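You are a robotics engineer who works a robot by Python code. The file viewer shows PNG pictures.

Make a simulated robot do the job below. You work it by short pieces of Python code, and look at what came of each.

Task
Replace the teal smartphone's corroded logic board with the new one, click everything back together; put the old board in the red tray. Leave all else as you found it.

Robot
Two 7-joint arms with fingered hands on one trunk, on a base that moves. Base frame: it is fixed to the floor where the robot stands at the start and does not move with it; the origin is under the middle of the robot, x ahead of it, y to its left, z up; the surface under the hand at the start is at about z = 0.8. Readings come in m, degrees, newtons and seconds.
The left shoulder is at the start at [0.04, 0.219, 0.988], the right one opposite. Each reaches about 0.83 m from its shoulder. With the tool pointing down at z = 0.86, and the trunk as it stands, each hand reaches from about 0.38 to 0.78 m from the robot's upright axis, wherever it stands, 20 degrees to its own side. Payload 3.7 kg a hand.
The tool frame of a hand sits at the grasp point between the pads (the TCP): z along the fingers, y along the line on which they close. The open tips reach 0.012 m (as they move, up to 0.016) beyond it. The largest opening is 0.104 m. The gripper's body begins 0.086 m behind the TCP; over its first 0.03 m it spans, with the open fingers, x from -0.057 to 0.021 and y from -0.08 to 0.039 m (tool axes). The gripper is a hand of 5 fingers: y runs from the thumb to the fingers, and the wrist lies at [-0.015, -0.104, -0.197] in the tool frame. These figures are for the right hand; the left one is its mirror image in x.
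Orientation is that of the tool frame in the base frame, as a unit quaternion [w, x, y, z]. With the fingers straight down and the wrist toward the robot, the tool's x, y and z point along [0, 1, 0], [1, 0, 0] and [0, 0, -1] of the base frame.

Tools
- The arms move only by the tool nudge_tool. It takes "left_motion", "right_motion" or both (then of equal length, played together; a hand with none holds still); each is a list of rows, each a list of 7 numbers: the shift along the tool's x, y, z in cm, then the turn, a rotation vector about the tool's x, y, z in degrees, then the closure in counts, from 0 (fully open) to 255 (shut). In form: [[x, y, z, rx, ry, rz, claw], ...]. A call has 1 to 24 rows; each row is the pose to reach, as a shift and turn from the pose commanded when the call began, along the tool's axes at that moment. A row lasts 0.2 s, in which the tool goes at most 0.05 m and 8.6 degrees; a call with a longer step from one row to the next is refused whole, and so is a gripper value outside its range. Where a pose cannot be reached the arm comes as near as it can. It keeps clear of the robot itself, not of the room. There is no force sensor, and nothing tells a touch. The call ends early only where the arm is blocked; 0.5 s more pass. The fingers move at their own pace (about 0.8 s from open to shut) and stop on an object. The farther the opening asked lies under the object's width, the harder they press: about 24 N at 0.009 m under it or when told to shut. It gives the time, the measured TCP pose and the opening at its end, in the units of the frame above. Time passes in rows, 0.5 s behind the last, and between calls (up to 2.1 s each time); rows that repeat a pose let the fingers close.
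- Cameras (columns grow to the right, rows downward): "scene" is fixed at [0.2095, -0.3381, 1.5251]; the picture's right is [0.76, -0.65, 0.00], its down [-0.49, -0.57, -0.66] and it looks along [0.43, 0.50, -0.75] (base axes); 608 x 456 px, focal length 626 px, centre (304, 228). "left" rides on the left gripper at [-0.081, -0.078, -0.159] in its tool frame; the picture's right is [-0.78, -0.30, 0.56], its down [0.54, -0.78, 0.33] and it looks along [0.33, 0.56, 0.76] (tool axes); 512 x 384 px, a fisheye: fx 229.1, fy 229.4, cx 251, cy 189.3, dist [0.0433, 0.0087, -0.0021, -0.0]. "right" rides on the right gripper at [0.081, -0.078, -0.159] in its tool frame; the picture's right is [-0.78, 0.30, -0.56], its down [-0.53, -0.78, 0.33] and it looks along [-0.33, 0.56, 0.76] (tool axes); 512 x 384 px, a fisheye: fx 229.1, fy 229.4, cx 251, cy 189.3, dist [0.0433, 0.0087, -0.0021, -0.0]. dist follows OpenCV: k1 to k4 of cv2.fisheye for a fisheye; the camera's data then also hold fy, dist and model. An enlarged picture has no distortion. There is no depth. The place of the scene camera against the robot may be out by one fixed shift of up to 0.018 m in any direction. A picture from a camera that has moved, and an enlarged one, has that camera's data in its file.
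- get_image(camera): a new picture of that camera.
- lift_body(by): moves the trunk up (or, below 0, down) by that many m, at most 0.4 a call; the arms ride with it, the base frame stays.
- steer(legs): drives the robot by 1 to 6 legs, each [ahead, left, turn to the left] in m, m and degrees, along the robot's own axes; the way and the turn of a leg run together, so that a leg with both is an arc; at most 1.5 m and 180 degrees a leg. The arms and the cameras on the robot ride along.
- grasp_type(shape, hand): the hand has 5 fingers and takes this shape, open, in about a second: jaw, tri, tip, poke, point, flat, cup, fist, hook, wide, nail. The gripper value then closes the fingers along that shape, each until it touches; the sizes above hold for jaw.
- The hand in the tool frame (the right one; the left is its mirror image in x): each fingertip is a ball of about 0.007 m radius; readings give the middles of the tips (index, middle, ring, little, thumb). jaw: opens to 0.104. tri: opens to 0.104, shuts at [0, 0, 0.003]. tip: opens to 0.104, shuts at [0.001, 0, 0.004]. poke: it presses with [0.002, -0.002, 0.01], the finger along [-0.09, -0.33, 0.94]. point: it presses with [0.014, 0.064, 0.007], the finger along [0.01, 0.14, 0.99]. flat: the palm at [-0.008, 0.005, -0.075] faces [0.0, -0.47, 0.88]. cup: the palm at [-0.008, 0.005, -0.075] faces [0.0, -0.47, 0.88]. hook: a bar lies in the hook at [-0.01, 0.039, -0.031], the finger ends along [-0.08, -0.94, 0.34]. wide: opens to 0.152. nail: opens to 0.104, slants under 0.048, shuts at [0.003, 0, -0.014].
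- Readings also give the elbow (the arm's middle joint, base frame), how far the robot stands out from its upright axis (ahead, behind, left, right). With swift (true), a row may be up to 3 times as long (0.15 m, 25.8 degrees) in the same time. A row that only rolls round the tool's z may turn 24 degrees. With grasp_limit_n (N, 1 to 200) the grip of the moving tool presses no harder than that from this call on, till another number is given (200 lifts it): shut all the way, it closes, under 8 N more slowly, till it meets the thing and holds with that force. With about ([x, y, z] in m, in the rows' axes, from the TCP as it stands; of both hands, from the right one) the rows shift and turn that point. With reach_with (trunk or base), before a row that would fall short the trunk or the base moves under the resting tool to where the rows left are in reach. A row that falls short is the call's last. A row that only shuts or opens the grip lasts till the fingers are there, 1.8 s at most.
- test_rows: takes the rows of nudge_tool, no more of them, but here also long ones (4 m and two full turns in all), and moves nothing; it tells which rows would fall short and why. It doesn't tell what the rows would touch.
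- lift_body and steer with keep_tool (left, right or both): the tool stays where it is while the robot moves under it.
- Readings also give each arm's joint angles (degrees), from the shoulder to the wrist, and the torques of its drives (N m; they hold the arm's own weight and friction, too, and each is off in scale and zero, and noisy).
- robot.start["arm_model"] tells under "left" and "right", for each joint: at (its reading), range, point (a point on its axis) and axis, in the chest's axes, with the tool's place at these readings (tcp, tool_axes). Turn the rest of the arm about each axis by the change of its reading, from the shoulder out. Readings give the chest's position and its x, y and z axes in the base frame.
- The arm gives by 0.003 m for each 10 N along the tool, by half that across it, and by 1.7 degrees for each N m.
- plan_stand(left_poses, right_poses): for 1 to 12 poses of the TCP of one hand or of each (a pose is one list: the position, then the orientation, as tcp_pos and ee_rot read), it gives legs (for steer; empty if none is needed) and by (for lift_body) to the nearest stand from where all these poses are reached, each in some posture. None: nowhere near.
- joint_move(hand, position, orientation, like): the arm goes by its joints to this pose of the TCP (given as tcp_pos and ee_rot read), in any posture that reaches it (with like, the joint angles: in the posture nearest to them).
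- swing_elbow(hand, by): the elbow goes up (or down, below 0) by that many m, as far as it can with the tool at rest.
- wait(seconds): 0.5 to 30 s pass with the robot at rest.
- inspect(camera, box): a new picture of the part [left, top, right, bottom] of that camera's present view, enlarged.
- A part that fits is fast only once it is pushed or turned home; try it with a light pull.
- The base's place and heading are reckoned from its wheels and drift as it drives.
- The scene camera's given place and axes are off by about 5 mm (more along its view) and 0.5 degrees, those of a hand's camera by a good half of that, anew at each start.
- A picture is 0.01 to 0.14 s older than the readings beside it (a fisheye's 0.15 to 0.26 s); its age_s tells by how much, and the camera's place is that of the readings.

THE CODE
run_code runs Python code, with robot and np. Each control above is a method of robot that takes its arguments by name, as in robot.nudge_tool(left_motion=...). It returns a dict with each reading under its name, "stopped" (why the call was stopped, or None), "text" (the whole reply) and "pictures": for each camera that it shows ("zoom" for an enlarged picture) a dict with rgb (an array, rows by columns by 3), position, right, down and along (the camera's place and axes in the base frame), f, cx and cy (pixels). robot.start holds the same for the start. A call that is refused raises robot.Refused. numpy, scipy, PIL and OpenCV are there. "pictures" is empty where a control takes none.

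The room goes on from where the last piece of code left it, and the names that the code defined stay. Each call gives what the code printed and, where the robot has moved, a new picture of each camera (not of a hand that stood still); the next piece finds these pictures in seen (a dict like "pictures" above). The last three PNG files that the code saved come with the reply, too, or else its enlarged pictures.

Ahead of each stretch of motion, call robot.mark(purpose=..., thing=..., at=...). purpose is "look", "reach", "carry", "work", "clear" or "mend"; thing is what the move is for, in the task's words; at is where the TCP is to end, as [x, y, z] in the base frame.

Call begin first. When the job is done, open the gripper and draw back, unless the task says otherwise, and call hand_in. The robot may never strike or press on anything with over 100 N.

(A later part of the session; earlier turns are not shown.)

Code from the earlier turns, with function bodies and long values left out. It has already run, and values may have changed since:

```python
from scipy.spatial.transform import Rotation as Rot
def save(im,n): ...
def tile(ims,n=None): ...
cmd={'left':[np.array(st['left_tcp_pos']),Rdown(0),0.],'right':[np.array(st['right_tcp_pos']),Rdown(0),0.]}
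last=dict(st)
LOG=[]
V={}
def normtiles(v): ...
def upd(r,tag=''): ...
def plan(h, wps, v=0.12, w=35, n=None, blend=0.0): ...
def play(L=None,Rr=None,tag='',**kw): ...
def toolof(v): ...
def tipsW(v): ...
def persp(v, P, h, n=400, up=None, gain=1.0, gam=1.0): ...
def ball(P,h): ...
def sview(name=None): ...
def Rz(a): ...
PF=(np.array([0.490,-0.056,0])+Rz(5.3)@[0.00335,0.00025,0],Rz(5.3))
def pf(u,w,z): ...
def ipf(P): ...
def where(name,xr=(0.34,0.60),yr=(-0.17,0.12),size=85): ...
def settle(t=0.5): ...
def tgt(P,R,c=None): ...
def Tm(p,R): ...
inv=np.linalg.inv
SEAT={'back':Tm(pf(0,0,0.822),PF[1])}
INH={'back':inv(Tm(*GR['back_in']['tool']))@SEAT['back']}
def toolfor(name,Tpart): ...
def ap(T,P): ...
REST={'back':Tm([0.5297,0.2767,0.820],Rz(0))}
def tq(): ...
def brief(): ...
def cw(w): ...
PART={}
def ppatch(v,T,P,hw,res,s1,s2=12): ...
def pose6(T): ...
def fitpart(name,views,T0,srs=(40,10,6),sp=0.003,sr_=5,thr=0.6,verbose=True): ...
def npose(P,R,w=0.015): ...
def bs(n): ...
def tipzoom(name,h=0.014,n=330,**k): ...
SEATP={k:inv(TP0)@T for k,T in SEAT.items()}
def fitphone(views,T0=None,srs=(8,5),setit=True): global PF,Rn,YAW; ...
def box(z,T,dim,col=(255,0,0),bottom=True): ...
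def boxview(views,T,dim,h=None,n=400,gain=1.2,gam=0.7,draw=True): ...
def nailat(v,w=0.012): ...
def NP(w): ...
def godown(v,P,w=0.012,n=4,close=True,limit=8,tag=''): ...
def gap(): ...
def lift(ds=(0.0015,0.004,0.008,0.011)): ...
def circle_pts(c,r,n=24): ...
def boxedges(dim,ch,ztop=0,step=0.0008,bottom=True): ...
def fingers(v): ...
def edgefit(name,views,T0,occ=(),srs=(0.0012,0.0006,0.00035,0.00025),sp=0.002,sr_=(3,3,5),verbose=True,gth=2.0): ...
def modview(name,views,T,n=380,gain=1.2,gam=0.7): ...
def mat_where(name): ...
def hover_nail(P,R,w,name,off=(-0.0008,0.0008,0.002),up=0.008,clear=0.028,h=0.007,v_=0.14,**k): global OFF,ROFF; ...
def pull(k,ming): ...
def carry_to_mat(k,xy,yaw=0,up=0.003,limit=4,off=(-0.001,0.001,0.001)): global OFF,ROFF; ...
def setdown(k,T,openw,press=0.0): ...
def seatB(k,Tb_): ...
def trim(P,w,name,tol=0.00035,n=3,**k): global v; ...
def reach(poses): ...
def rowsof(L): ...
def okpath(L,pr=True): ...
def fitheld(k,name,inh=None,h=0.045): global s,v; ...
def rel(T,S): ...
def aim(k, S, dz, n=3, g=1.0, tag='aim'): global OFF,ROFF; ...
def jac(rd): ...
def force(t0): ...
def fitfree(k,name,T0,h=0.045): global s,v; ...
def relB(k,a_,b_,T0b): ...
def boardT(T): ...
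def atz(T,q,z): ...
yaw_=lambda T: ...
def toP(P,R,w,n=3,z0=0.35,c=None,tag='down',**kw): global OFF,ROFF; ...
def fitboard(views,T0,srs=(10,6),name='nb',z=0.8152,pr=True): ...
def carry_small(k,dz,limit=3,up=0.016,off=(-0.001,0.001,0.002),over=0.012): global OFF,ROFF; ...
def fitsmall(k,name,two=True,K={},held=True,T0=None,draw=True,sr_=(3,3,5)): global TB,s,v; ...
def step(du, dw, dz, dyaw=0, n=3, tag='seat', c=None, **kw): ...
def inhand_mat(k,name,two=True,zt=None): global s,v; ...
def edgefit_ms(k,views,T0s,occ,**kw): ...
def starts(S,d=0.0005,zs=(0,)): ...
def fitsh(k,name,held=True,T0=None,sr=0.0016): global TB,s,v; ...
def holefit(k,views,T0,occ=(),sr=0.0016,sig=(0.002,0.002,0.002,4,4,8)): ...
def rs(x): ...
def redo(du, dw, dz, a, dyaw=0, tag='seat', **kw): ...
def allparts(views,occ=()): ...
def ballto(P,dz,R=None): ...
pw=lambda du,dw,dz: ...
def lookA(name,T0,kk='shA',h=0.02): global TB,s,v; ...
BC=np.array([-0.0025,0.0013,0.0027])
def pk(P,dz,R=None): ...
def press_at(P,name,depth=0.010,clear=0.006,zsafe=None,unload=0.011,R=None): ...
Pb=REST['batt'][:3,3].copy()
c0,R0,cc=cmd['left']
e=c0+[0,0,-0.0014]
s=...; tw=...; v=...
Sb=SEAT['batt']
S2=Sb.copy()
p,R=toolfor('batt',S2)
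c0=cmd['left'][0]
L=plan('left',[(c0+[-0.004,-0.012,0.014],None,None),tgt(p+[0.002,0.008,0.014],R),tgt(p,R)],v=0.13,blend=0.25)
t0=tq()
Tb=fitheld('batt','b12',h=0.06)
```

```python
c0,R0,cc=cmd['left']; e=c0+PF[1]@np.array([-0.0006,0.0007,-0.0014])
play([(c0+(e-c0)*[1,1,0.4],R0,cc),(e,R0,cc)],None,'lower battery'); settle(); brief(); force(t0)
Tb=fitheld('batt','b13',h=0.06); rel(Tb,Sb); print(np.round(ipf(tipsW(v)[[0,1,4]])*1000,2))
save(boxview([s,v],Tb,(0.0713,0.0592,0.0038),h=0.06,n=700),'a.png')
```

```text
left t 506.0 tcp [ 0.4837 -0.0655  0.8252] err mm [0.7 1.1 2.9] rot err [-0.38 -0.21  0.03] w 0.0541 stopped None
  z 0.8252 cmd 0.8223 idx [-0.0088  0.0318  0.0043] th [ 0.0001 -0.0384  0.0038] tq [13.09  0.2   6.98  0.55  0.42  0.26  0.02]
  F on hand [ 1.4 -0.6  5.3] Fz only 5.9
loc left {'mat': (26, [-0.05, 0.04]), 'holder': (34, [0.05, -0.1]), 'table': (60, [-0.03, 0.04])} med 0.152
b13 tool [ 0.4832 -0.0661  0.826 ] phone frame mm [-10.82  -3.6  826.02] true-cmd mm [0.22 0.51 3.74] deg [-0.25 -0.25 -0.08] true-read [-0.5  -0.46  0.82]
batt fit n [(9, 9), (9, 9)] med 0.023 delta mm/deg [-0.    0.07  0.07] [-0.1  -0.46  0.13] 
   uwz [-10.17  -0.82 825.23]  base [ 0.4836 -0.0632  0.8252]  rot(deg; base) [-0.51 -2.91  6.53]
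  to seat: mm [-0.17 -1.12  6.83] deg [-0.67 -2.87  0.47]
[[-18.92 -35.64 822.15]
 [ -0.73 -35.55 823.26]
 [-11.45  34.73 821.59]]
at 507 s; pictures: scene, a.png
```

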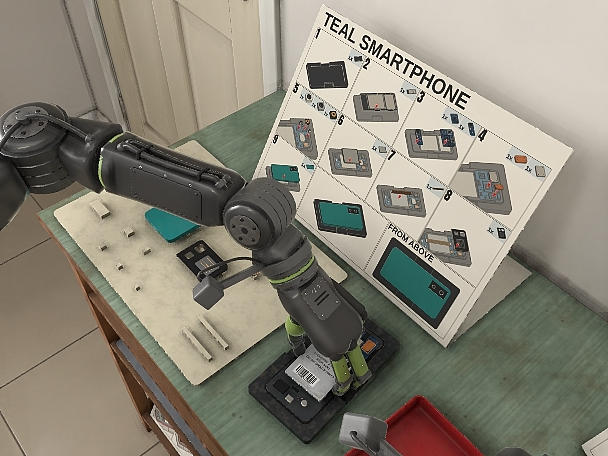

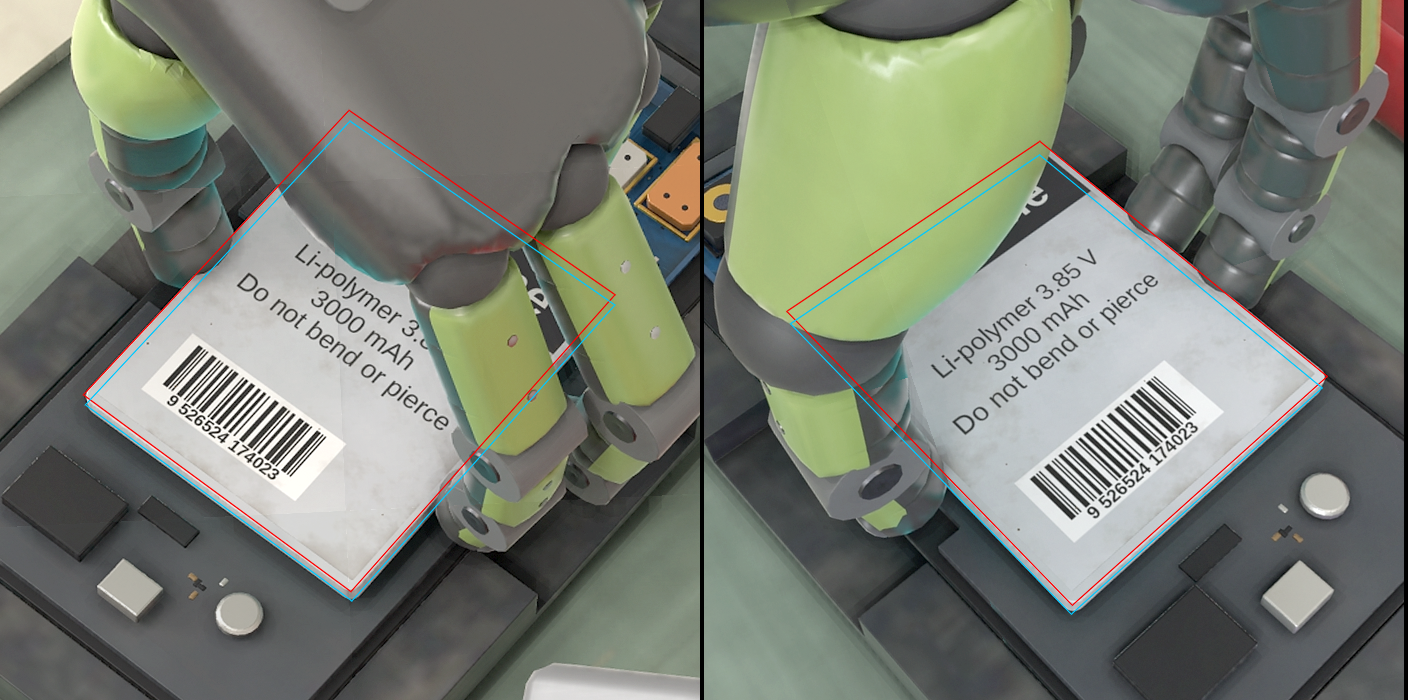

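```python
c0,R0,cc=cmd['left']; e=c0+PF[1]@np.array([0.0,0.0010,0.0017]); R1=Rz(-0.4)@R0
play([(e,R1,cc),(e,R1,cc),(e,R1,cc)],None,'trim',grasp_limit_n=2.5); settle(); brief(); force(t0)
Tb=fitheld('batt','b14',h=0.06); rel(Tb,Sb); print(np.round(ipf(tipsW(v)[[0,1,4]])*1000,2))
save(boxview([s,v],Tb,(0.0713,0.0592,0.0038),h=0.06,n=700),'a.png')
```

```text
left t 507.6 tcp [ 0.4831 -0.0659  0.8262] err mm [ 0.2 -0.3  2.2] rot err [-0.38 -0.21  0.43] w 0.055 stopped None
  z 0.8261 cmd 0.824 idx [-0.008   0.0326  0.0037] th [ 0.0004 -0.0387  0.0031] tq [14.02 -0.01  7.46  0.69  0.41  0.28  0.01]
  F on hand [ 1.9 -0.7  3.6] Fz only 4.3
loc left {'mat': (26, [-0.07, 0.03]), 'holder': (33, [0.08, -0.14]), 'table': (59, [-0.02, 0.04])} med 0.158
b14 tool [ 0.4828 -0.0656  0.8268] phone frame mm [-11.2   -3.05 826.77] true-cmd mm [-0.11  0.02  2.78] deg [-0.25 -0.21  0.27] true-read [-0.23  0.35  0.67]
batt fit n [(9, 9), (9, 9)] med 0.035 delta mm/deg [ 0.2   0.1  -0.45] [0.39 1.61 0.33] 
   uwz [-10.32  -0.17 825.53]  base [ 0.4833 -0.0626  0.8255]  rot(deg; base) [-0.22 -1.24  6.81]
  to seat: mm [-0.32 -0.47  7.13] deg [-0.29 -1.22  0.75]
[[-18.52 -35.86 823.52]
 [ -1.71 -36.23 823.52]
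 [-11.52  35.59 823.04]]
at 508 s; pictures: scene, a.png
```

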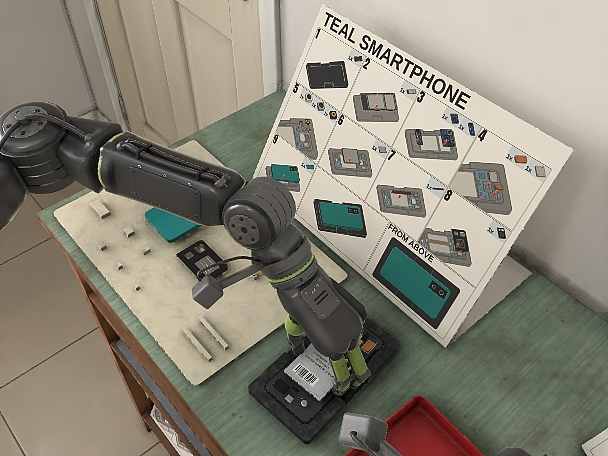

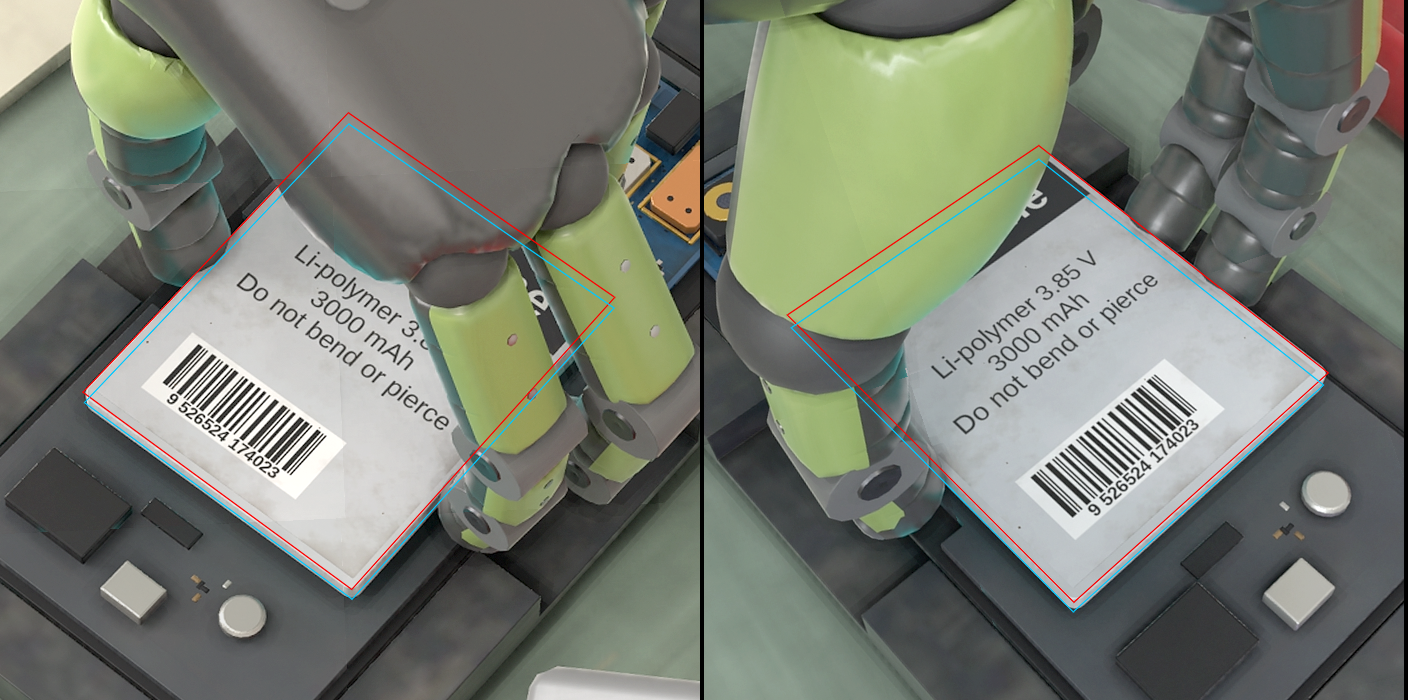

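```python
c0,R0,cc=cmd['left']; e=c0+PF[1]@np.array([0.0002,0.0004,0.0]); R1=Rz(-0.55)@R0
play([(e,R1,cc),(e,R1,cc)],None,'trim'); settle(); brief(); force(t0)
Tb=fitheld('batt','b15',h=0.06); rel(Tb,Sb); print(np.round(ipf(tipsW(v)[[0,1,4]])*1000,2))
save(boxview([s,v],Tb,(0.0713,0.0592,0.0038),h=0.06,n=500),'a.png')
```

```text
left t 508.5 tcp [ 0.4834 -0.0658  0.8261] err mm [ 0.4 -0.6  2.1] rot err [-0.16  0.03 -0.05] w 0.0553 stopped None
  z 0.8261 cmd 0.824 idx [-0.008   0.0326  0.0037] th [ 0.0004 -0.0387  0.0031] tq [13.5   0.05  6.81  0.42  0.35  0.27  0.01]
  F on hand [ 1.1 -0.5  5.2] Fz only 5.6
loc left {'mat': (28, [-0.02, 0.04]), 'holder': (34, [0.05, -0.14]), 'table': (60, [-0.01, 0.04])} med 0.161
b15 tool [ 0.4832 -0.0654  0.8267] phone frame mm [-10.78  -2.9  826.7 ] true-cmd mm [ 0.14 -0.21  2.72] deg [-0.14  0.01 -0.12] true-read [-0.23  0.34  0.6 ]
batt fit n [(9, 9), (9, 9)] med 0.013 delta mm/deg [ 0.01 -0.02 -0.02] [-0.03 -0.49  0.05] 
   uwz [ -9.85  -0.05 825.45]  base [ 0.4838 -0.0624  0.8254]  rot(deg; base) [-0.11 -1.52  5.92]
  to seat: mm [ 0.15 -0.35  7.05] deg [-0.19 -1.51 -0.14]
[[-18.65 -35.58 823.4 ]
 [ -1.85 -36.23 823.34]
 [-10.47  35.75 823.06]]
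at 509 s; pictures: scene, a.png
```

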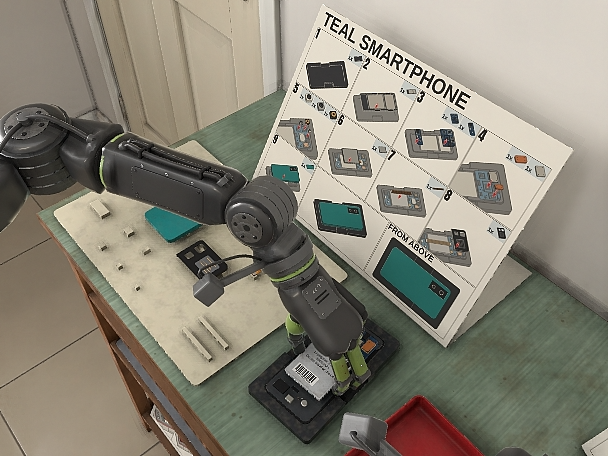

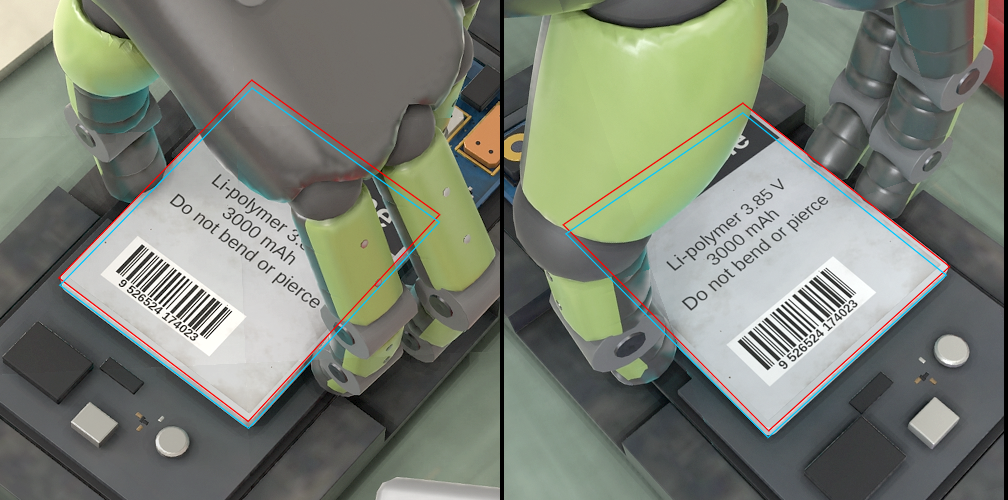

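```python
c0,R0,_=cmd['left']; cc=cw(0.067)
robot.mark(purpose='clear',thing='battery',at=[float(x) for x in c0+[0,0,0.022]])
play([(c0,R0,cc),(c0+[0,0,0.002],R0,cc),(c0+[0,0,0.009],R0,cc),(c0+[0,0,0.017],R0,cc),(c0+[0,0,0.021],R0,cc)],None,'release battery'); settle()
Tb=fitfree('batt','b16',Sb,h=0.06); rel(Tb,Sb)
save(boxview([s,v],Tb,(0.0713,0.0592,0.0038),h=0.06,n=700),'a.png')
```

```text
left t 511.2 tcp [ 0.4824 -0.0648  0.8467] err mm [-0.6  0.4  1.7] rot err [ 0.06  0.15 -0.05] w 0.0681 stopped None
loc left {'mat': (38, [-0.02, 0.01]), 'holder': (33, [0.04, -0.11]), 'table': (56, [-0.01, 0.03])} med 0.141
b16 tool [ 0.4829 -0.065   0.8474] phone frame mm [-11.05  -2.54 847.43] true-cmd mm [-0.17  0.13  2.45] deg [ 0.16  0.18 -0.17] true-read [ 0.27 -0.03  0.83]
batt fit n [(9, 9), (12, 12)] med 0.016 delta mm/deg [0.76 0.59 0.75] [ 0.65 -1.15  1.43] 
   uwz [ -9.24   0.89 819.15]  base [ 0.4843 -0.0614  0.8191]  rot(deg; base) [ 0.71 -1.11  7.49]
  to seat: mm [0.76 0.59 0.75] deg [ 0.65 -1.15  1.43]
at 512 s; pictures: scene, left, a.png
```

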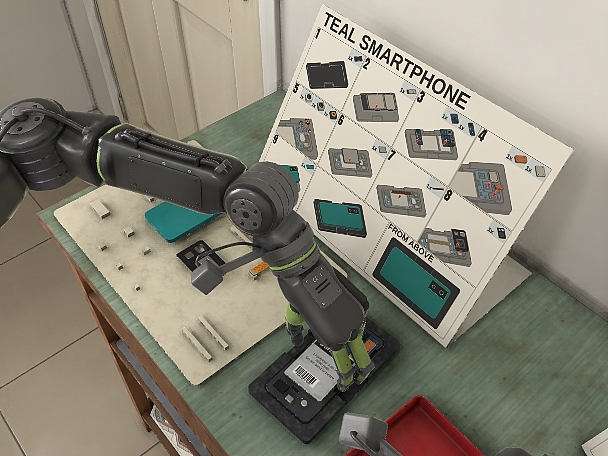

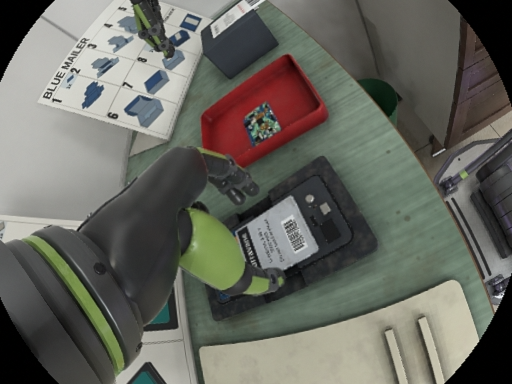

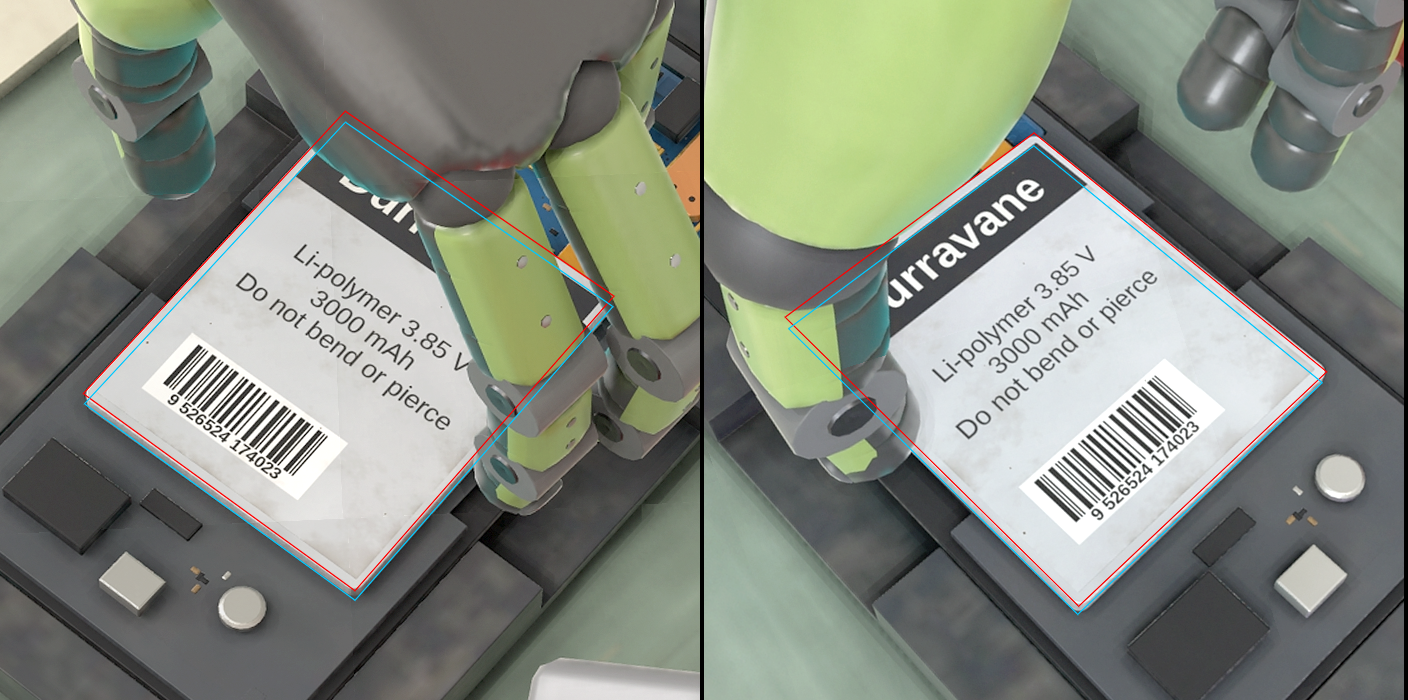

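```python
P=ap(Tb,np.array([0.018,-0.012,0]))
robot.mark(purpose='work',thing='battery: slide it into its bay',at=[float(x) for x in pk(P,0)[0]])
r=robot.grasp_type(shape='poke',hand='left'); upd(r,'poke'); cmd['left'][2]=0
OFF=np.array([-0.0003,0.0008,0.0024]); ROFF=np.array([0.15,0.1,-0.1])
L=plan('left',[pk(P,0.010),pk(P,0.003)],v=0.08,w=30,blend=0.1)
if okpath(L):
    play(L,None,'to battery'); settle(); t0=tq()
    Tb=fitfree('batt','b17',Tb,h=0.06); rel(Tb,Sb)
    p,R=toolof(v); print('ball rel',np.round(ap(inv(Tb),p+R@BC)*1000,2), last['left_fingertips'][0],BC)
    save(boxview([s,v],Tb,(0.0713,0.0592,0.0038),h=0.06,n=700),'a.png')
```

```text
5 every row is in reach left fingertips at the last pose, as now bent (base frame): [[0.504, -0.073, 0.828], [0.515, -0.05, 0.872], 
left t 515.3 tcp [ 0.5042 -0.0676  0.8317] err mm [-2.   1.7  2.5] rot err [ 0.35 -0.23 -0.17] w 0.0001 stopped None
loc left {'mat': (15, [-0.02, 0.13]), 'holder': (33, [0.02, -0.14]), 'table': (63, [-0.01, 0.03])} med 0.154
b17 tool [ 0.5042 -0.0676  0.8317] phone frame mm [  9.86  -7.35 831.69] true-cmd mm [-2.07  1.73  2.44] deg [ 0.31 -0.31 -0.25] true-read [-0.13 -0.2  -0.01]
batt fit n [(11, 11), (10, 10)] med 0.009 delta mm/deg [-0.01 -0.02  0.01] [0.02 0.2  0.01] 
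   uwz [ -9.24   0.86 819.16]  base [ 0.4843 -0.0615  0.8192]  rot(deg; base) [ 0.72 -0.91  7.5 ]
  to seat: mm [0.76 0.56 0.76] deg [ 0.67 -0.95  1.44]
ball rel [ 16.55 -10.7   10.28] [-0.0027, -0.0006, 0.0027] [-0.0025  0.0013  0.0027]
at 516 s; pictures: scene, left, a.png
```

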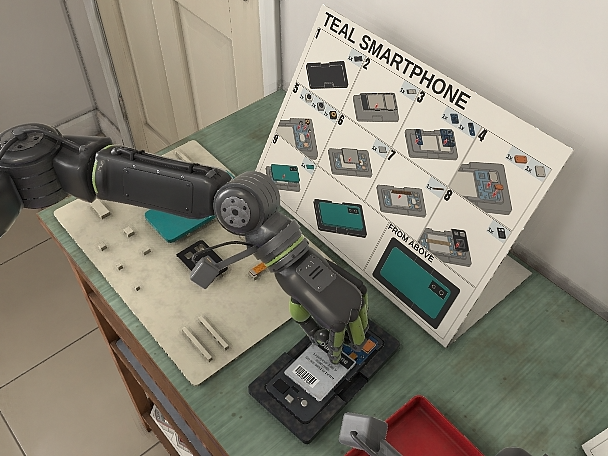

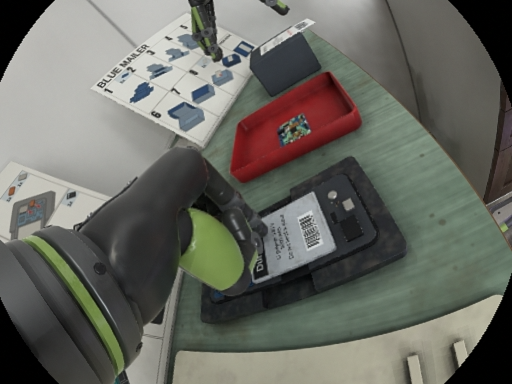

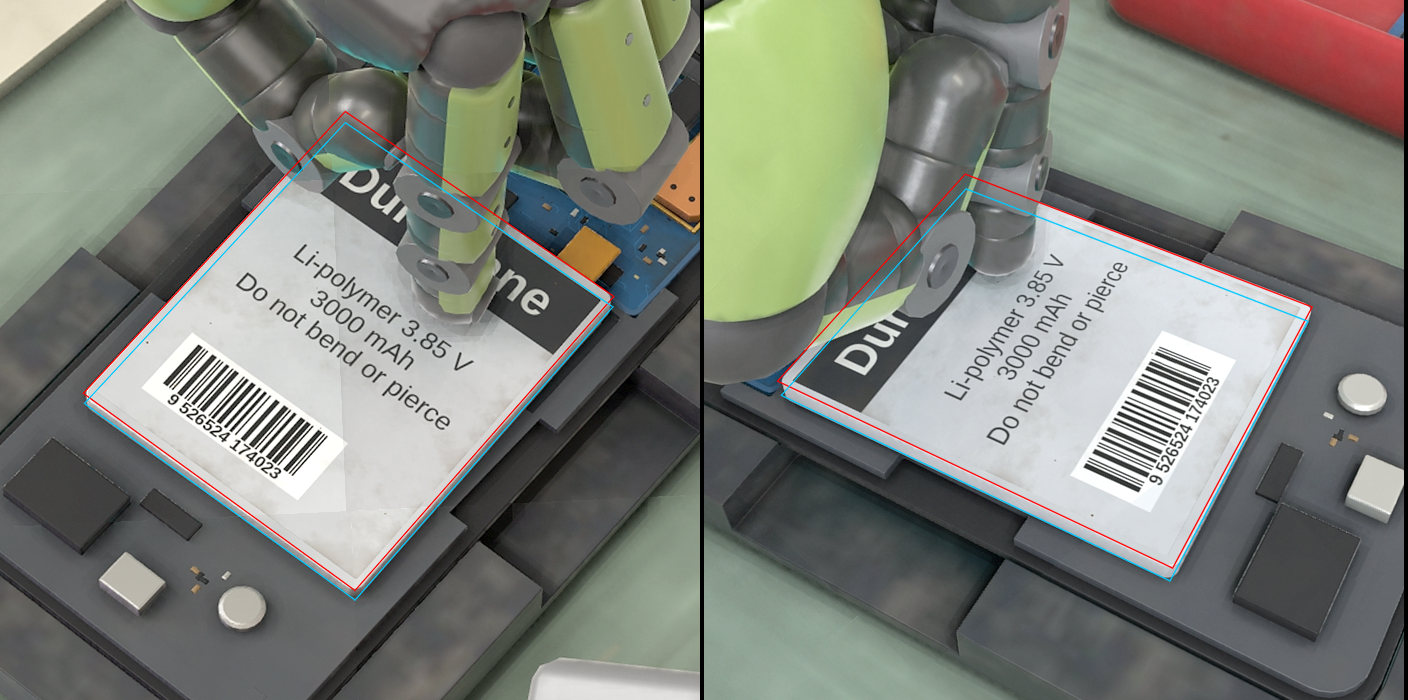

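```python
c0,R0,_=cmd['left']; D=lambda u,w,z: c0+PF[1]@np.array([u,w,z])/1000
play([(D(*q),R0,0) for q in [(0,0,-2.5),(0,0,-4.5),(0,0,-5.4),(-0.7,-0.7,-5.4),(-1.6,-1.5,-5.5),(-2.5,-2.3,-5.6)]],None,'slide battery'); settle(); force(t0)
Tb=fitfree('batt','b18',Sb,h=0.06); rel(Tb,Sb)
p,R=toolof(v); print('ball rel',np.round(ap(inv(Tb),p+R@BC)*1000,2), last['left_fingertips'][0],BC)
save(boxview([s,v],Tb,(0.0713,0.0592,0.0038),h=0.06,n=700),'a.png')
```

```text
left t 517.5 tcp [ 0.5037 -0.0699  0.8253] err mm [-0.3  2.   1.7] rot err [-0.16  0.2  -0.11] w 0.0001 stopped None
  F on hand [ 1.7 -0.8  1.8] Fz only 2.4
loc left {'mat': (11, [0.04, 0.03]), 'holder': (35, [0.01, -0.11]), 'table': (59, [0.0, 0.03])} med 0.134
b18 tool [ 0.504  -0.0703  0.8266] phone frame mm [  9.42  -9.98 826.58] true-cmd mm [0.02 1.61 2.94] deg [-0.14  0.04 -0.21] true-read [ 0.31 -0.06  1.38]
batt fit n [(10, 10), (10, 10)] med 0.038 delta mm/deg [ 0.51 -0.55 -0.26] [-0.19  0.05 -0.14] 
   uwz [ -9.49  -0.25 818.14]  base [ 0.4842 -0.0626  0.8181]  rot(deg; base) [-0.19  0.04  5.92]
  to seat: mm [ 0.51 -0.55 -0.26] deg [-0.19  0.05 -0.14]
ball rel [ 16.46 -11.92   6.36] [-0.0027, -0.0006, 0.0027] [-0.0025  0.0013  0.0027]
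at 518 s; pictures: scene, left, a.png
```

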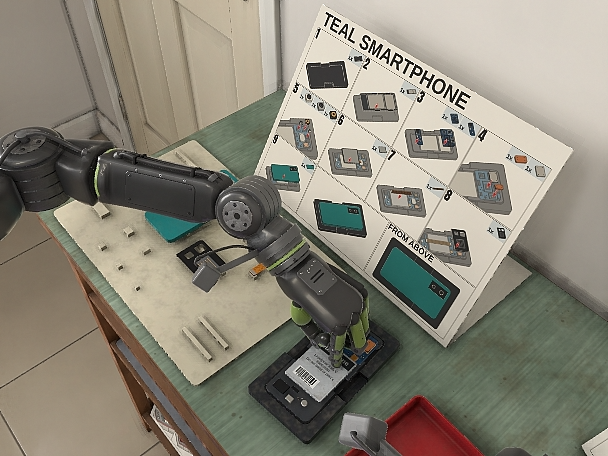

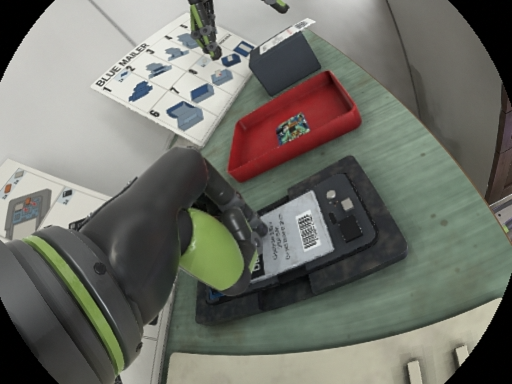

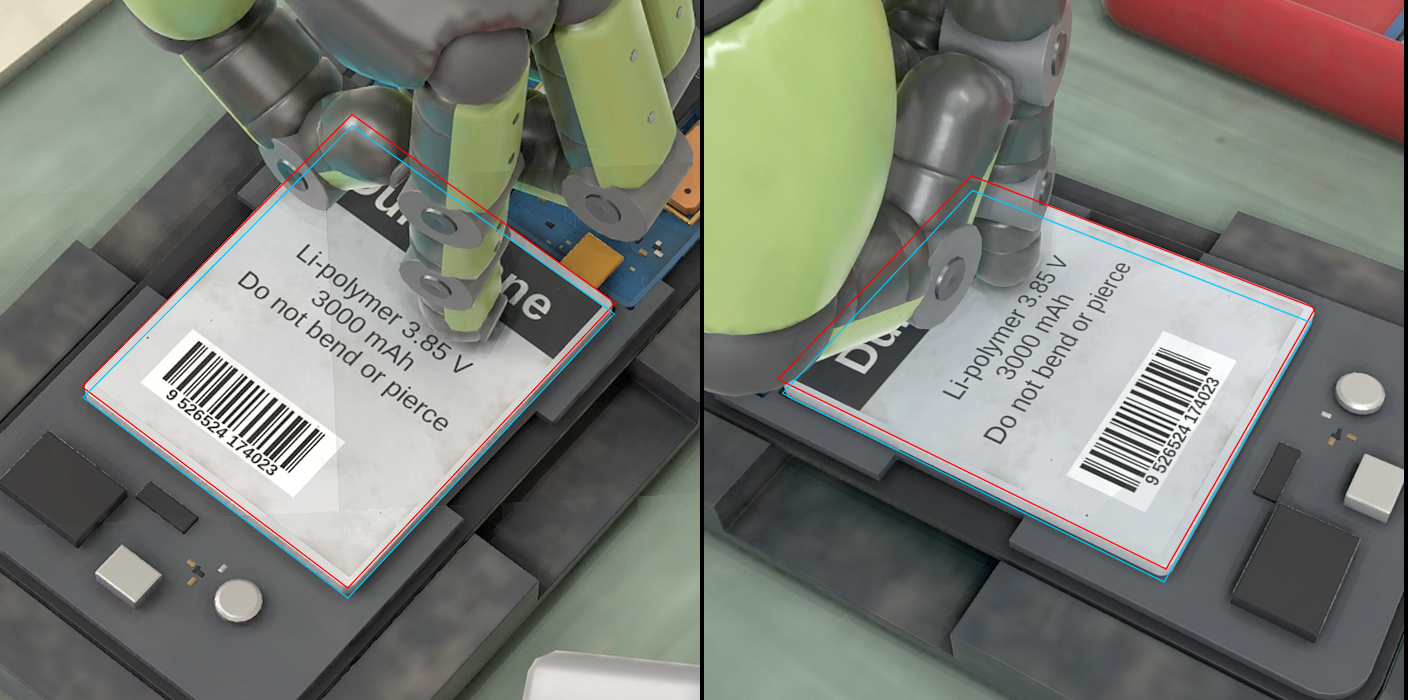

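```python
robot.mark(purpose='work',thing='battery: press it home',at=[float(x) for x in last['left_tcp_pos']])
c0,R0,_=cmd['left']; D=lambda u,w,z: c0+PF[1]@np.array([u,w,z])/1000
play([(D(*q),R0,0) for q in [(-0.3,0.3,-3),(-0.6,0.5,-8),(-0.8,0.6,-13),(-0.8,0.6,-13)]],None,'press battery'); force(t0)
Tb=fitfree('batt','b19',Sb,h=0.06); rel(Tb,Sb)
p,R=toolof(v); print('ball rel',np.round(ap(inv(Tb),p+R@BC)*1000,2), last['left_fingertips'][0],BC)
save(boxview([s,v],Tb,(0.0713,0.0592,0.0038),h=0.06,n=700),'a.png')
```

```text
left t 519.0 tcp [ 0.5044 -0.0703  0.8266] err mm [ 1.3  1.1 16. ] rot err [-0.91 -0.42  0.11] w 0.0001 stopped None
  F on hand [ 1.4  2.6 19.9] Fz only 19.7
loc left {'mat': (9, [-0.08, -0.21]), 'holder': (33, [0.01, -0.07]), 'table': (54, [0.0, 0.04])} med 0.119
b19 tool [ 0.5034 -0.0704  0.827 ] phone frame mm [  8.84 -10.07 826.98] true-cmd mm [ 0.31  0.95 16.33] deg [-0.83 -0.44  0.1 ] true-read [-0.96 -0.12  0.38]
batt fit n [(10, 10), (10, 10)] med 0.013 delta mm/deg [ 0.47 -0.63 -0.29] [ 0.04 -0.01 -0.06] 
   uwz [ -9.53  -0.33 818.11]  base [ 0.4841 -0.0627  0.8181]  rot(deg; base) [ 0.04 -0.01  6.  ]
  to seat: mm [ 0.47 -0.63 -0.29] deg [ 0.04 -0.01 -0.06]
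ball rel [ 15.94 -11.97   6.82] [-0.0025, 0.0008, 0.0032] [-0.0025  0.0013  0.0027]
at 519 s; pictures: scene, a.png
```

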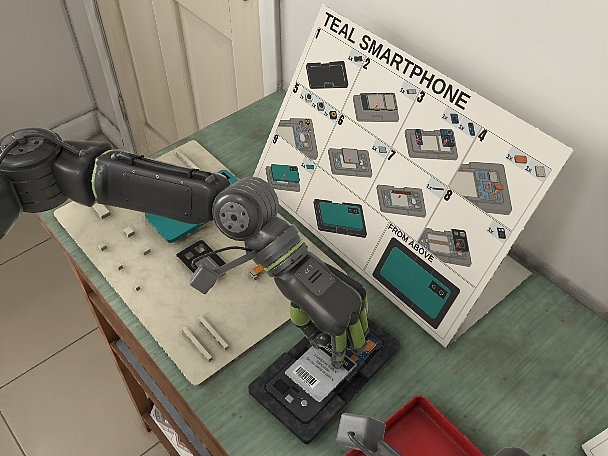

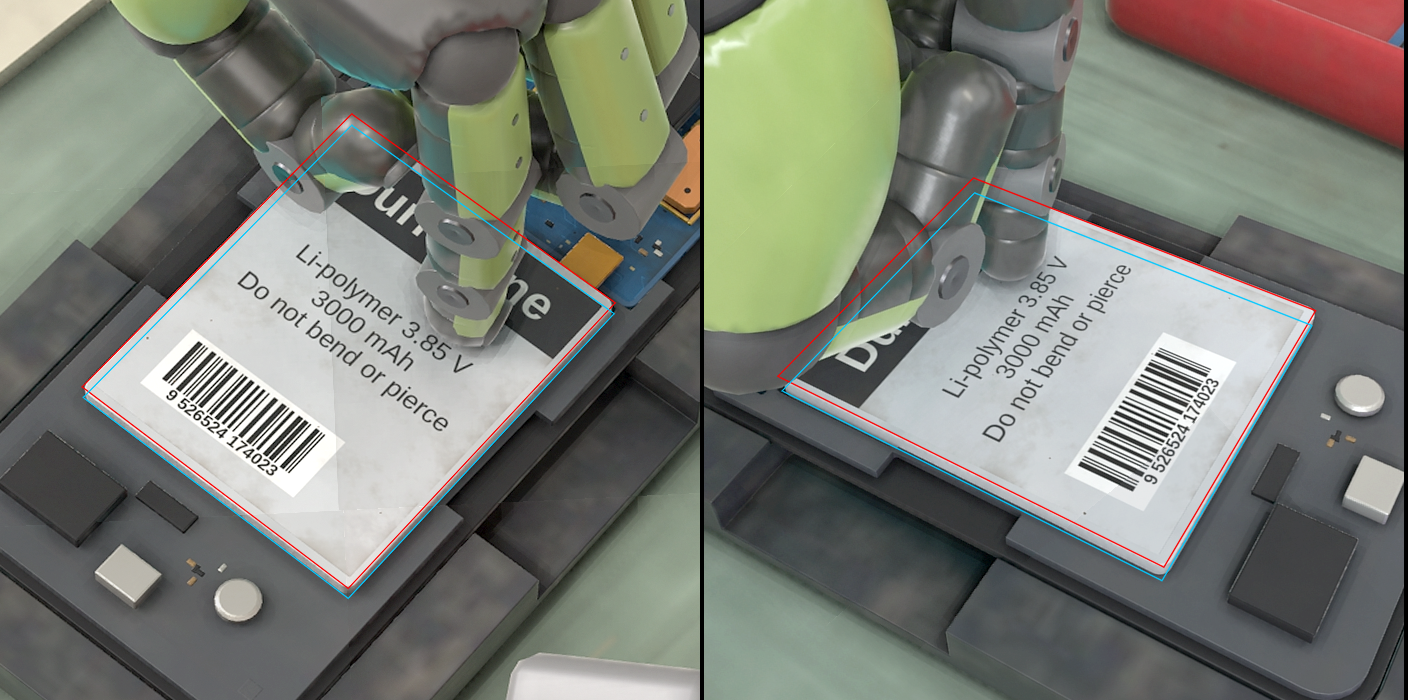

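```python
OFF=np.array([-0.0010,0.0012,0.0025]); ROFF=np.array([0.15,0.0,-0.1])
Ptab=pf(0.0322,-0.0208,0.8178)
press_at(Ptab,"battery's tab",depth=0.010,clear=0.004,unload=0.015); force(t0)
Tb=fitfree('batt','b20',Sb,h=0.06); rel(Tb,Sb)
p,R=toolof(v); print('ball',np.round(ipf(p+R@BC)*1000,2), last['left_fingertips'][0],BC)
save(boxview([s,v],Tb,(0.0713,0.0592,0.0038),h=0.06,n=700),'a.png')
```

```text
left t 521.3 tcp [ 0.5307 -0.076   0.8241] err mm [-0.3  1.4  9.5] rot err [-0.45 -0.37  0.07] w 0.0001 stopped None
  F on hand [ 0.7  1.2 12.7] Fz only 12.6
loc left {'mat': (12, [0.04, -0.06]), 'holder': (34, [0.03, -0.1]), 'table': (70, [-0.01, 0.05])} med 0.136
b20 tool [ 0.5303 -0.0758  0.8261] phone frame mm [ 34.97 -18.28 826.08] true-cmd mm [-0.74  1.54 11.51] deg [-0.4  -0.43  0.04] true-read [-0.41  0.18  1.98]
batt fit n [(13, 13), (13, 13)] med 0.04 delta mm/deg [ 0.64 -0.53  0.12] [ 0.01  0.75 -0.17] 
   uwz [ -9.36  -0.23 818.52]  base [ 0.4843 -0.0626  0.8185]  rot(deg; base) [-0.03  0.75  5.89]
  to seat: mm [ 0.64 -0.53  0.12] deg [ 0.01  0.75 -0.17]
ball [ 32.52 -20.52 824.02] [-0.0022, -0.0021, 0.0017] [-0.0025  0.0013  0.0027]
at 521 s; pictures: scene, left, a.png
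```

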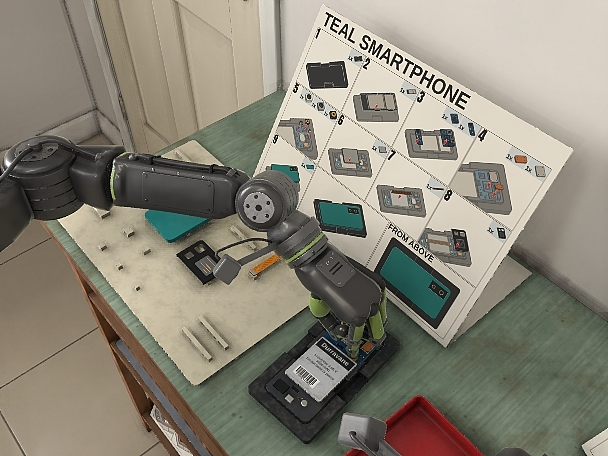

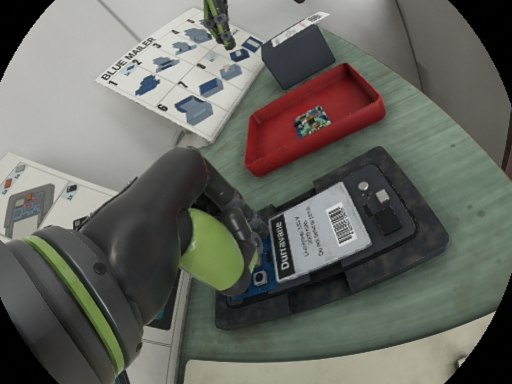

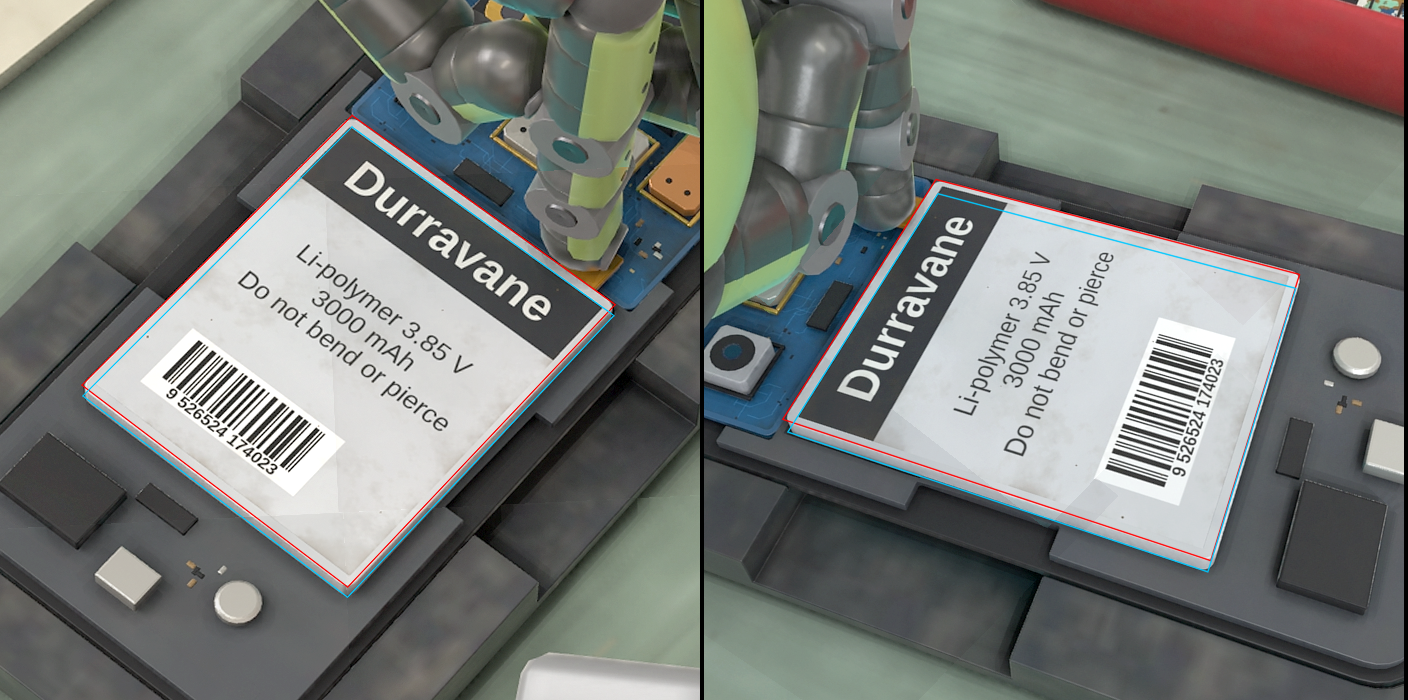

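```python
ks=list(V.keys())
import io,contextlib
PFnow=Tm(*PF); PFold=Tm([0.4930,-0.0555,0],Rz(5.3))
def batrel(names):
    vs=[V[n] for n in names if n in V]; best=None
    for T0 in (PFold,PFnow):
        b=io.StringIO()
        with contextlib.redirect_stdout(b): T=fitphone(vs,T0=T0,srs=(14,8,5),setit=False)
        if T is None: continue
        txt=b.getvalue(); med=float(txt.strip().split()[-1]); n=sum(int(x) for x in __import__('re').findall(r'\((\d+), \[',txt))
        if best is None or n>best[0]: best=(n,T,med)
    if best is None: print(names,'no phone'); return
    n,T,med=best; S=T@SEATP['batt']; b=io.StringIO()
    with contextlib.redirect_stdout(b): B=fitpart('batt',vs,S,sp=0.002,sr_=2)
    D=inv(S)@B
    print(names,'phone',np.round(T[:2,3]*1000,1),round(np.degrees(np.arctan2(T[1,0],T[0,0])),2),n,med,'batt',np.round(D[:3,3]*1000,2),np.round(np.degrees(Rot.from_matrix(D[:3,:3]).as_rotvec()),2),b.getvalue().split('med')[0][-22:])
for nm in [('N1s','N1'),('N6s','N6'),('N9s',),('F1s','F1'),('F3s','F3'),('F5s','F5'),('F8s','F8'),('F9s',),('B1s','B1'),('B2s','B2'),('B3s','B3'),('B4s','B4'),('B5s','B5'),('B6s','B6'),('B7s','B7'),('B8s','B8'),('B9s','B9'),('b19s','b19'),('b20s','b20')]:
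    try: batrel(nm)
    except Exception as e: print(nm,'err',e)
```

```text
('N1s', 'N1') phone [493.4 -55.3] 5.36 38 0.14 batt [ 0.29 -0.29 -0.05] [ 0.2  -0.05 -0.03]  n [(6, 7), (10, 10)] 
('N6s', 'N6') phone [493.3 -55.2] 5.32 26 0.16 batt [ 0.27 -0.41 -0.16] [ 0.17  0.04 -0.07] it n [(7, 7), (8, 8)] 
('N9s',) phone [493.4 -55.3] 5.29 23 0.17 batt [ 0.21 -0.42 -0.02] [ 0.01  0.01 -0.01] batt fit n [(10, 10)] 
('F1s', 'F1') phone [493.3 -55.4] 5.34 38 0.15 batt [ 0.25 -0.28 -0.07] [-0.06 -0.04 -0.06] it n [(6, 6), (9, 9)] 
('F3s', 'F3') phone [493.3 -55.4] 5.31 44 0.18 batt [ 0.25 -0.26 -0.07] [-0.03 -0.08 -0.06] it n [(5, 5), (7, 7)] 
('F5s', 'F5') phone [493.3 -55.4] 5.33 37 0.13 batt [ 0.14 -0.18 -0.12] [-0.39 -0.03 -0.03] it n [(4, 4), (4, 4)] 
('F8s', 'F8') phone [493.4 -55.3] 5.4 41 0.2 batt [ 0.01 -0.08 -0.13] [-0.06  0.02 -0.09]  n [(10, 10), (9, 9)] 
('F9s',) phone [493.3 -55.3] 5.29 19 0.2 batt [-0.   -0.1  -0.01] [ 0.   -0.    0.01] batt fit n [(13, 13)] 
('B1s', 'B1') phone [493.3 -55.4] 5.3 42 0.16 batt [ 0.06  0.   -0.1 ] [-0.11 -0.01 -0.03]  n [(9, 9), (12, 12)] 
('B2s', 'B2') phone [493.4 -55.4] 5.32 38 0.13 batt [ 0.07 -0.46 -0.2 ] [-0.03 -0.05 -0.21] it n [(9, 9), (9, 9)] 
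('B3s', 'B3') phone [493.4 -55.3] 5.35 43 0.16 batt [ 0.1  -0.35 -0.16] [-0.02  0.13 -0.13]  n [(9, 9), (10, 10)] 
('B4s', 'B4') phone [493.6 -61.2] 6.1 46 0.18 batt [ 2.25 -0.71 -0.53] [ 2.94  3.66 -1.11] it n [(1, 3), (0, 0)] 
('B5s', 'B5') phone [493.6 -61.2] 6.11 47 0.17 batt [ 0.04 -0.6  -0.05] [ 0.02 -0.06 -0.  ]  n [(9, 9), (12, 12)] 
('B6s', 'B6') phone [493.7 -61.2] 6.12 40 0.13 batt [ 0.   -0.65 -0.17] [ 0.03  0.01 -0.01] it n [(6, 6), (7, 7)] 
('B7s', 'B7') phone [493.7 -61.3] 6.11 38 0.11 batt [ 0.06 -0.59 -0.12] [-0.08 -0.08 -0.05]  n [(9, 9), (12, 12)] 
('B8s', 'B8') phone [493.6 -61.3] 6.1 40 0.12 batt [ 0.18 -0.65 -0.18] [-0.11 -0.02  0.  ] it n [(6, 6), (7, 7)] 
('B9s', 'B9') phone [493.7 -61.4] 6.09 38 0.14 batt [ 0.12 -0.54 -0.14] [-0.04  0.07 -0.01]  n [(9, 9), (12, 12)] 
('b19s', 'b19') phone [493.6 -61.3] 6.12 43 0.15 batt [ 0.41 -0.61 -0.29] [ 0.04 -0.01 -0.12]  [(10, 10), (10, 10)] 
('b20s', 'b20') phone [493.6 -61.3] 6.12 42 0.14 batt [ 0.62 -0.53  0.12] [ 0.01  0.74 -0.23]  [(13, 13), (13, 13)]
at 521 s; pictures: none, as the robot has not moved
```

```python
ims=[]
So=Tm([0.4933,-0.0554,0],Rz(5.32))@SEATP['flex']
for nm in ('N9s','N9'):
    for x in (-0.042,0.042):
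        ims.append(persp(V[nm],ap(So,np.array([x,0,-0.001])),0.013,380,gain=1.6,gam=0.8)['rgb'])
s4=sview(); s4.cover(ball(REST['flex'][:3,3],0.055),25); normtiles(s4)
ims2=[]
for q in (s4,V['b3']):
    for x in (-0.042,0.042):
        ims2.append(persp(q,ap(REST['flex'],np.array([x,0,-0.001])),0.013,380,gain=1.1,gam=0.8)['rgb'])
save(np.vstack([tile(ims),tile(ims2)]),'a.png')
Tf=fitpart('flex',[s4],REST['flex'],sp=0.002,sr_=1)
print([np.round(e['P']*1000,1).tolist() for e in PART['flex']])
for i in range(46,54):
    t,r,c=LOG[i]; tp=np.array(r['left_fingertips']); print(i,t,np.round(c['left'][0],4),np.round(r['left_tcp_pos'],4),round(c['left'][2]),tp[0],tp[4])
```

```text
flex fit n [(4, 4)] med 0.035 delta mm/deg [0.04 1.02 1.21] [ 0.05 -2.27  1.96] 
   uwz [ 79.8  170.47 817.51]  base [0.5549 0.1166 0.8175]  rot(deg; base) [ 0.12 -2.02  1.88]
[[-38.5, -2.2, 0.0], [-38.5, 0.0, 0.0], [-38.5, 2.2, 0.0], [38.5, -2.2, 0.0], [38.5, 0.0, 0.0], [38.5, 2.2, 0.0]]
46 to plug [ 0.5257 -0.0492  0.8124] [ 0.5244 -0.0485  0.8127] 213 [-0.0032  0.0158 -0.0144] [-0.0037 -0.0169 -0.0153]
47 wait [ 0.5257 -0.0492  0.8124] [ 0.5242 -0.0486  0.8127] 213 [-0.0032  0.0158 -0.0144] [-0.0037 -0.0169 -0.0153]
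48 grip plug [ 0.5285 -0.0494  0.8077] [ 0.5282 -0.0486  0.8082] 255 [-0.0039  0.0101 -0.0142] [-0.0031 -0.0128 -0.0156]
49 pull flex [ 0.5285 -0.0494  0.8187] [ 0.5266 -0.0475  0.8199] 255 [-0.004   0.0089 -0.0137] [-0.0031 -0.0132 -0.0146]
50 wait [ 0.5285 -0.0494  0.8187] [ 0.5267 -0.0476  0.8199] 255 [-0.004   0.0089 -0.0137] [-0.0031 -0.0132 -0.0146]
51 carry flex [0.5997 0.114  0.811 ] [0.5987 0.1151 0.813 ] 255 [-0.004   0.0089 -0.0137] [-0.0031 -0.0132 -0.0146]
52 wait [0.5997 0.114  0.811 ] [0.5986 0.1151 0.8134] 255 [-0.004   0.0089 -0.0137] [-0.0031 -0.0132 -0.0146]
53 set flex [0.6    0.114  0.8042] [0.5999 0.1161 0.806 ] 204 [-0.0012  0.0183 -0.014 ] [-0.0029 -0.018  -0.0148]
at 521 s; pictures: a.png
```

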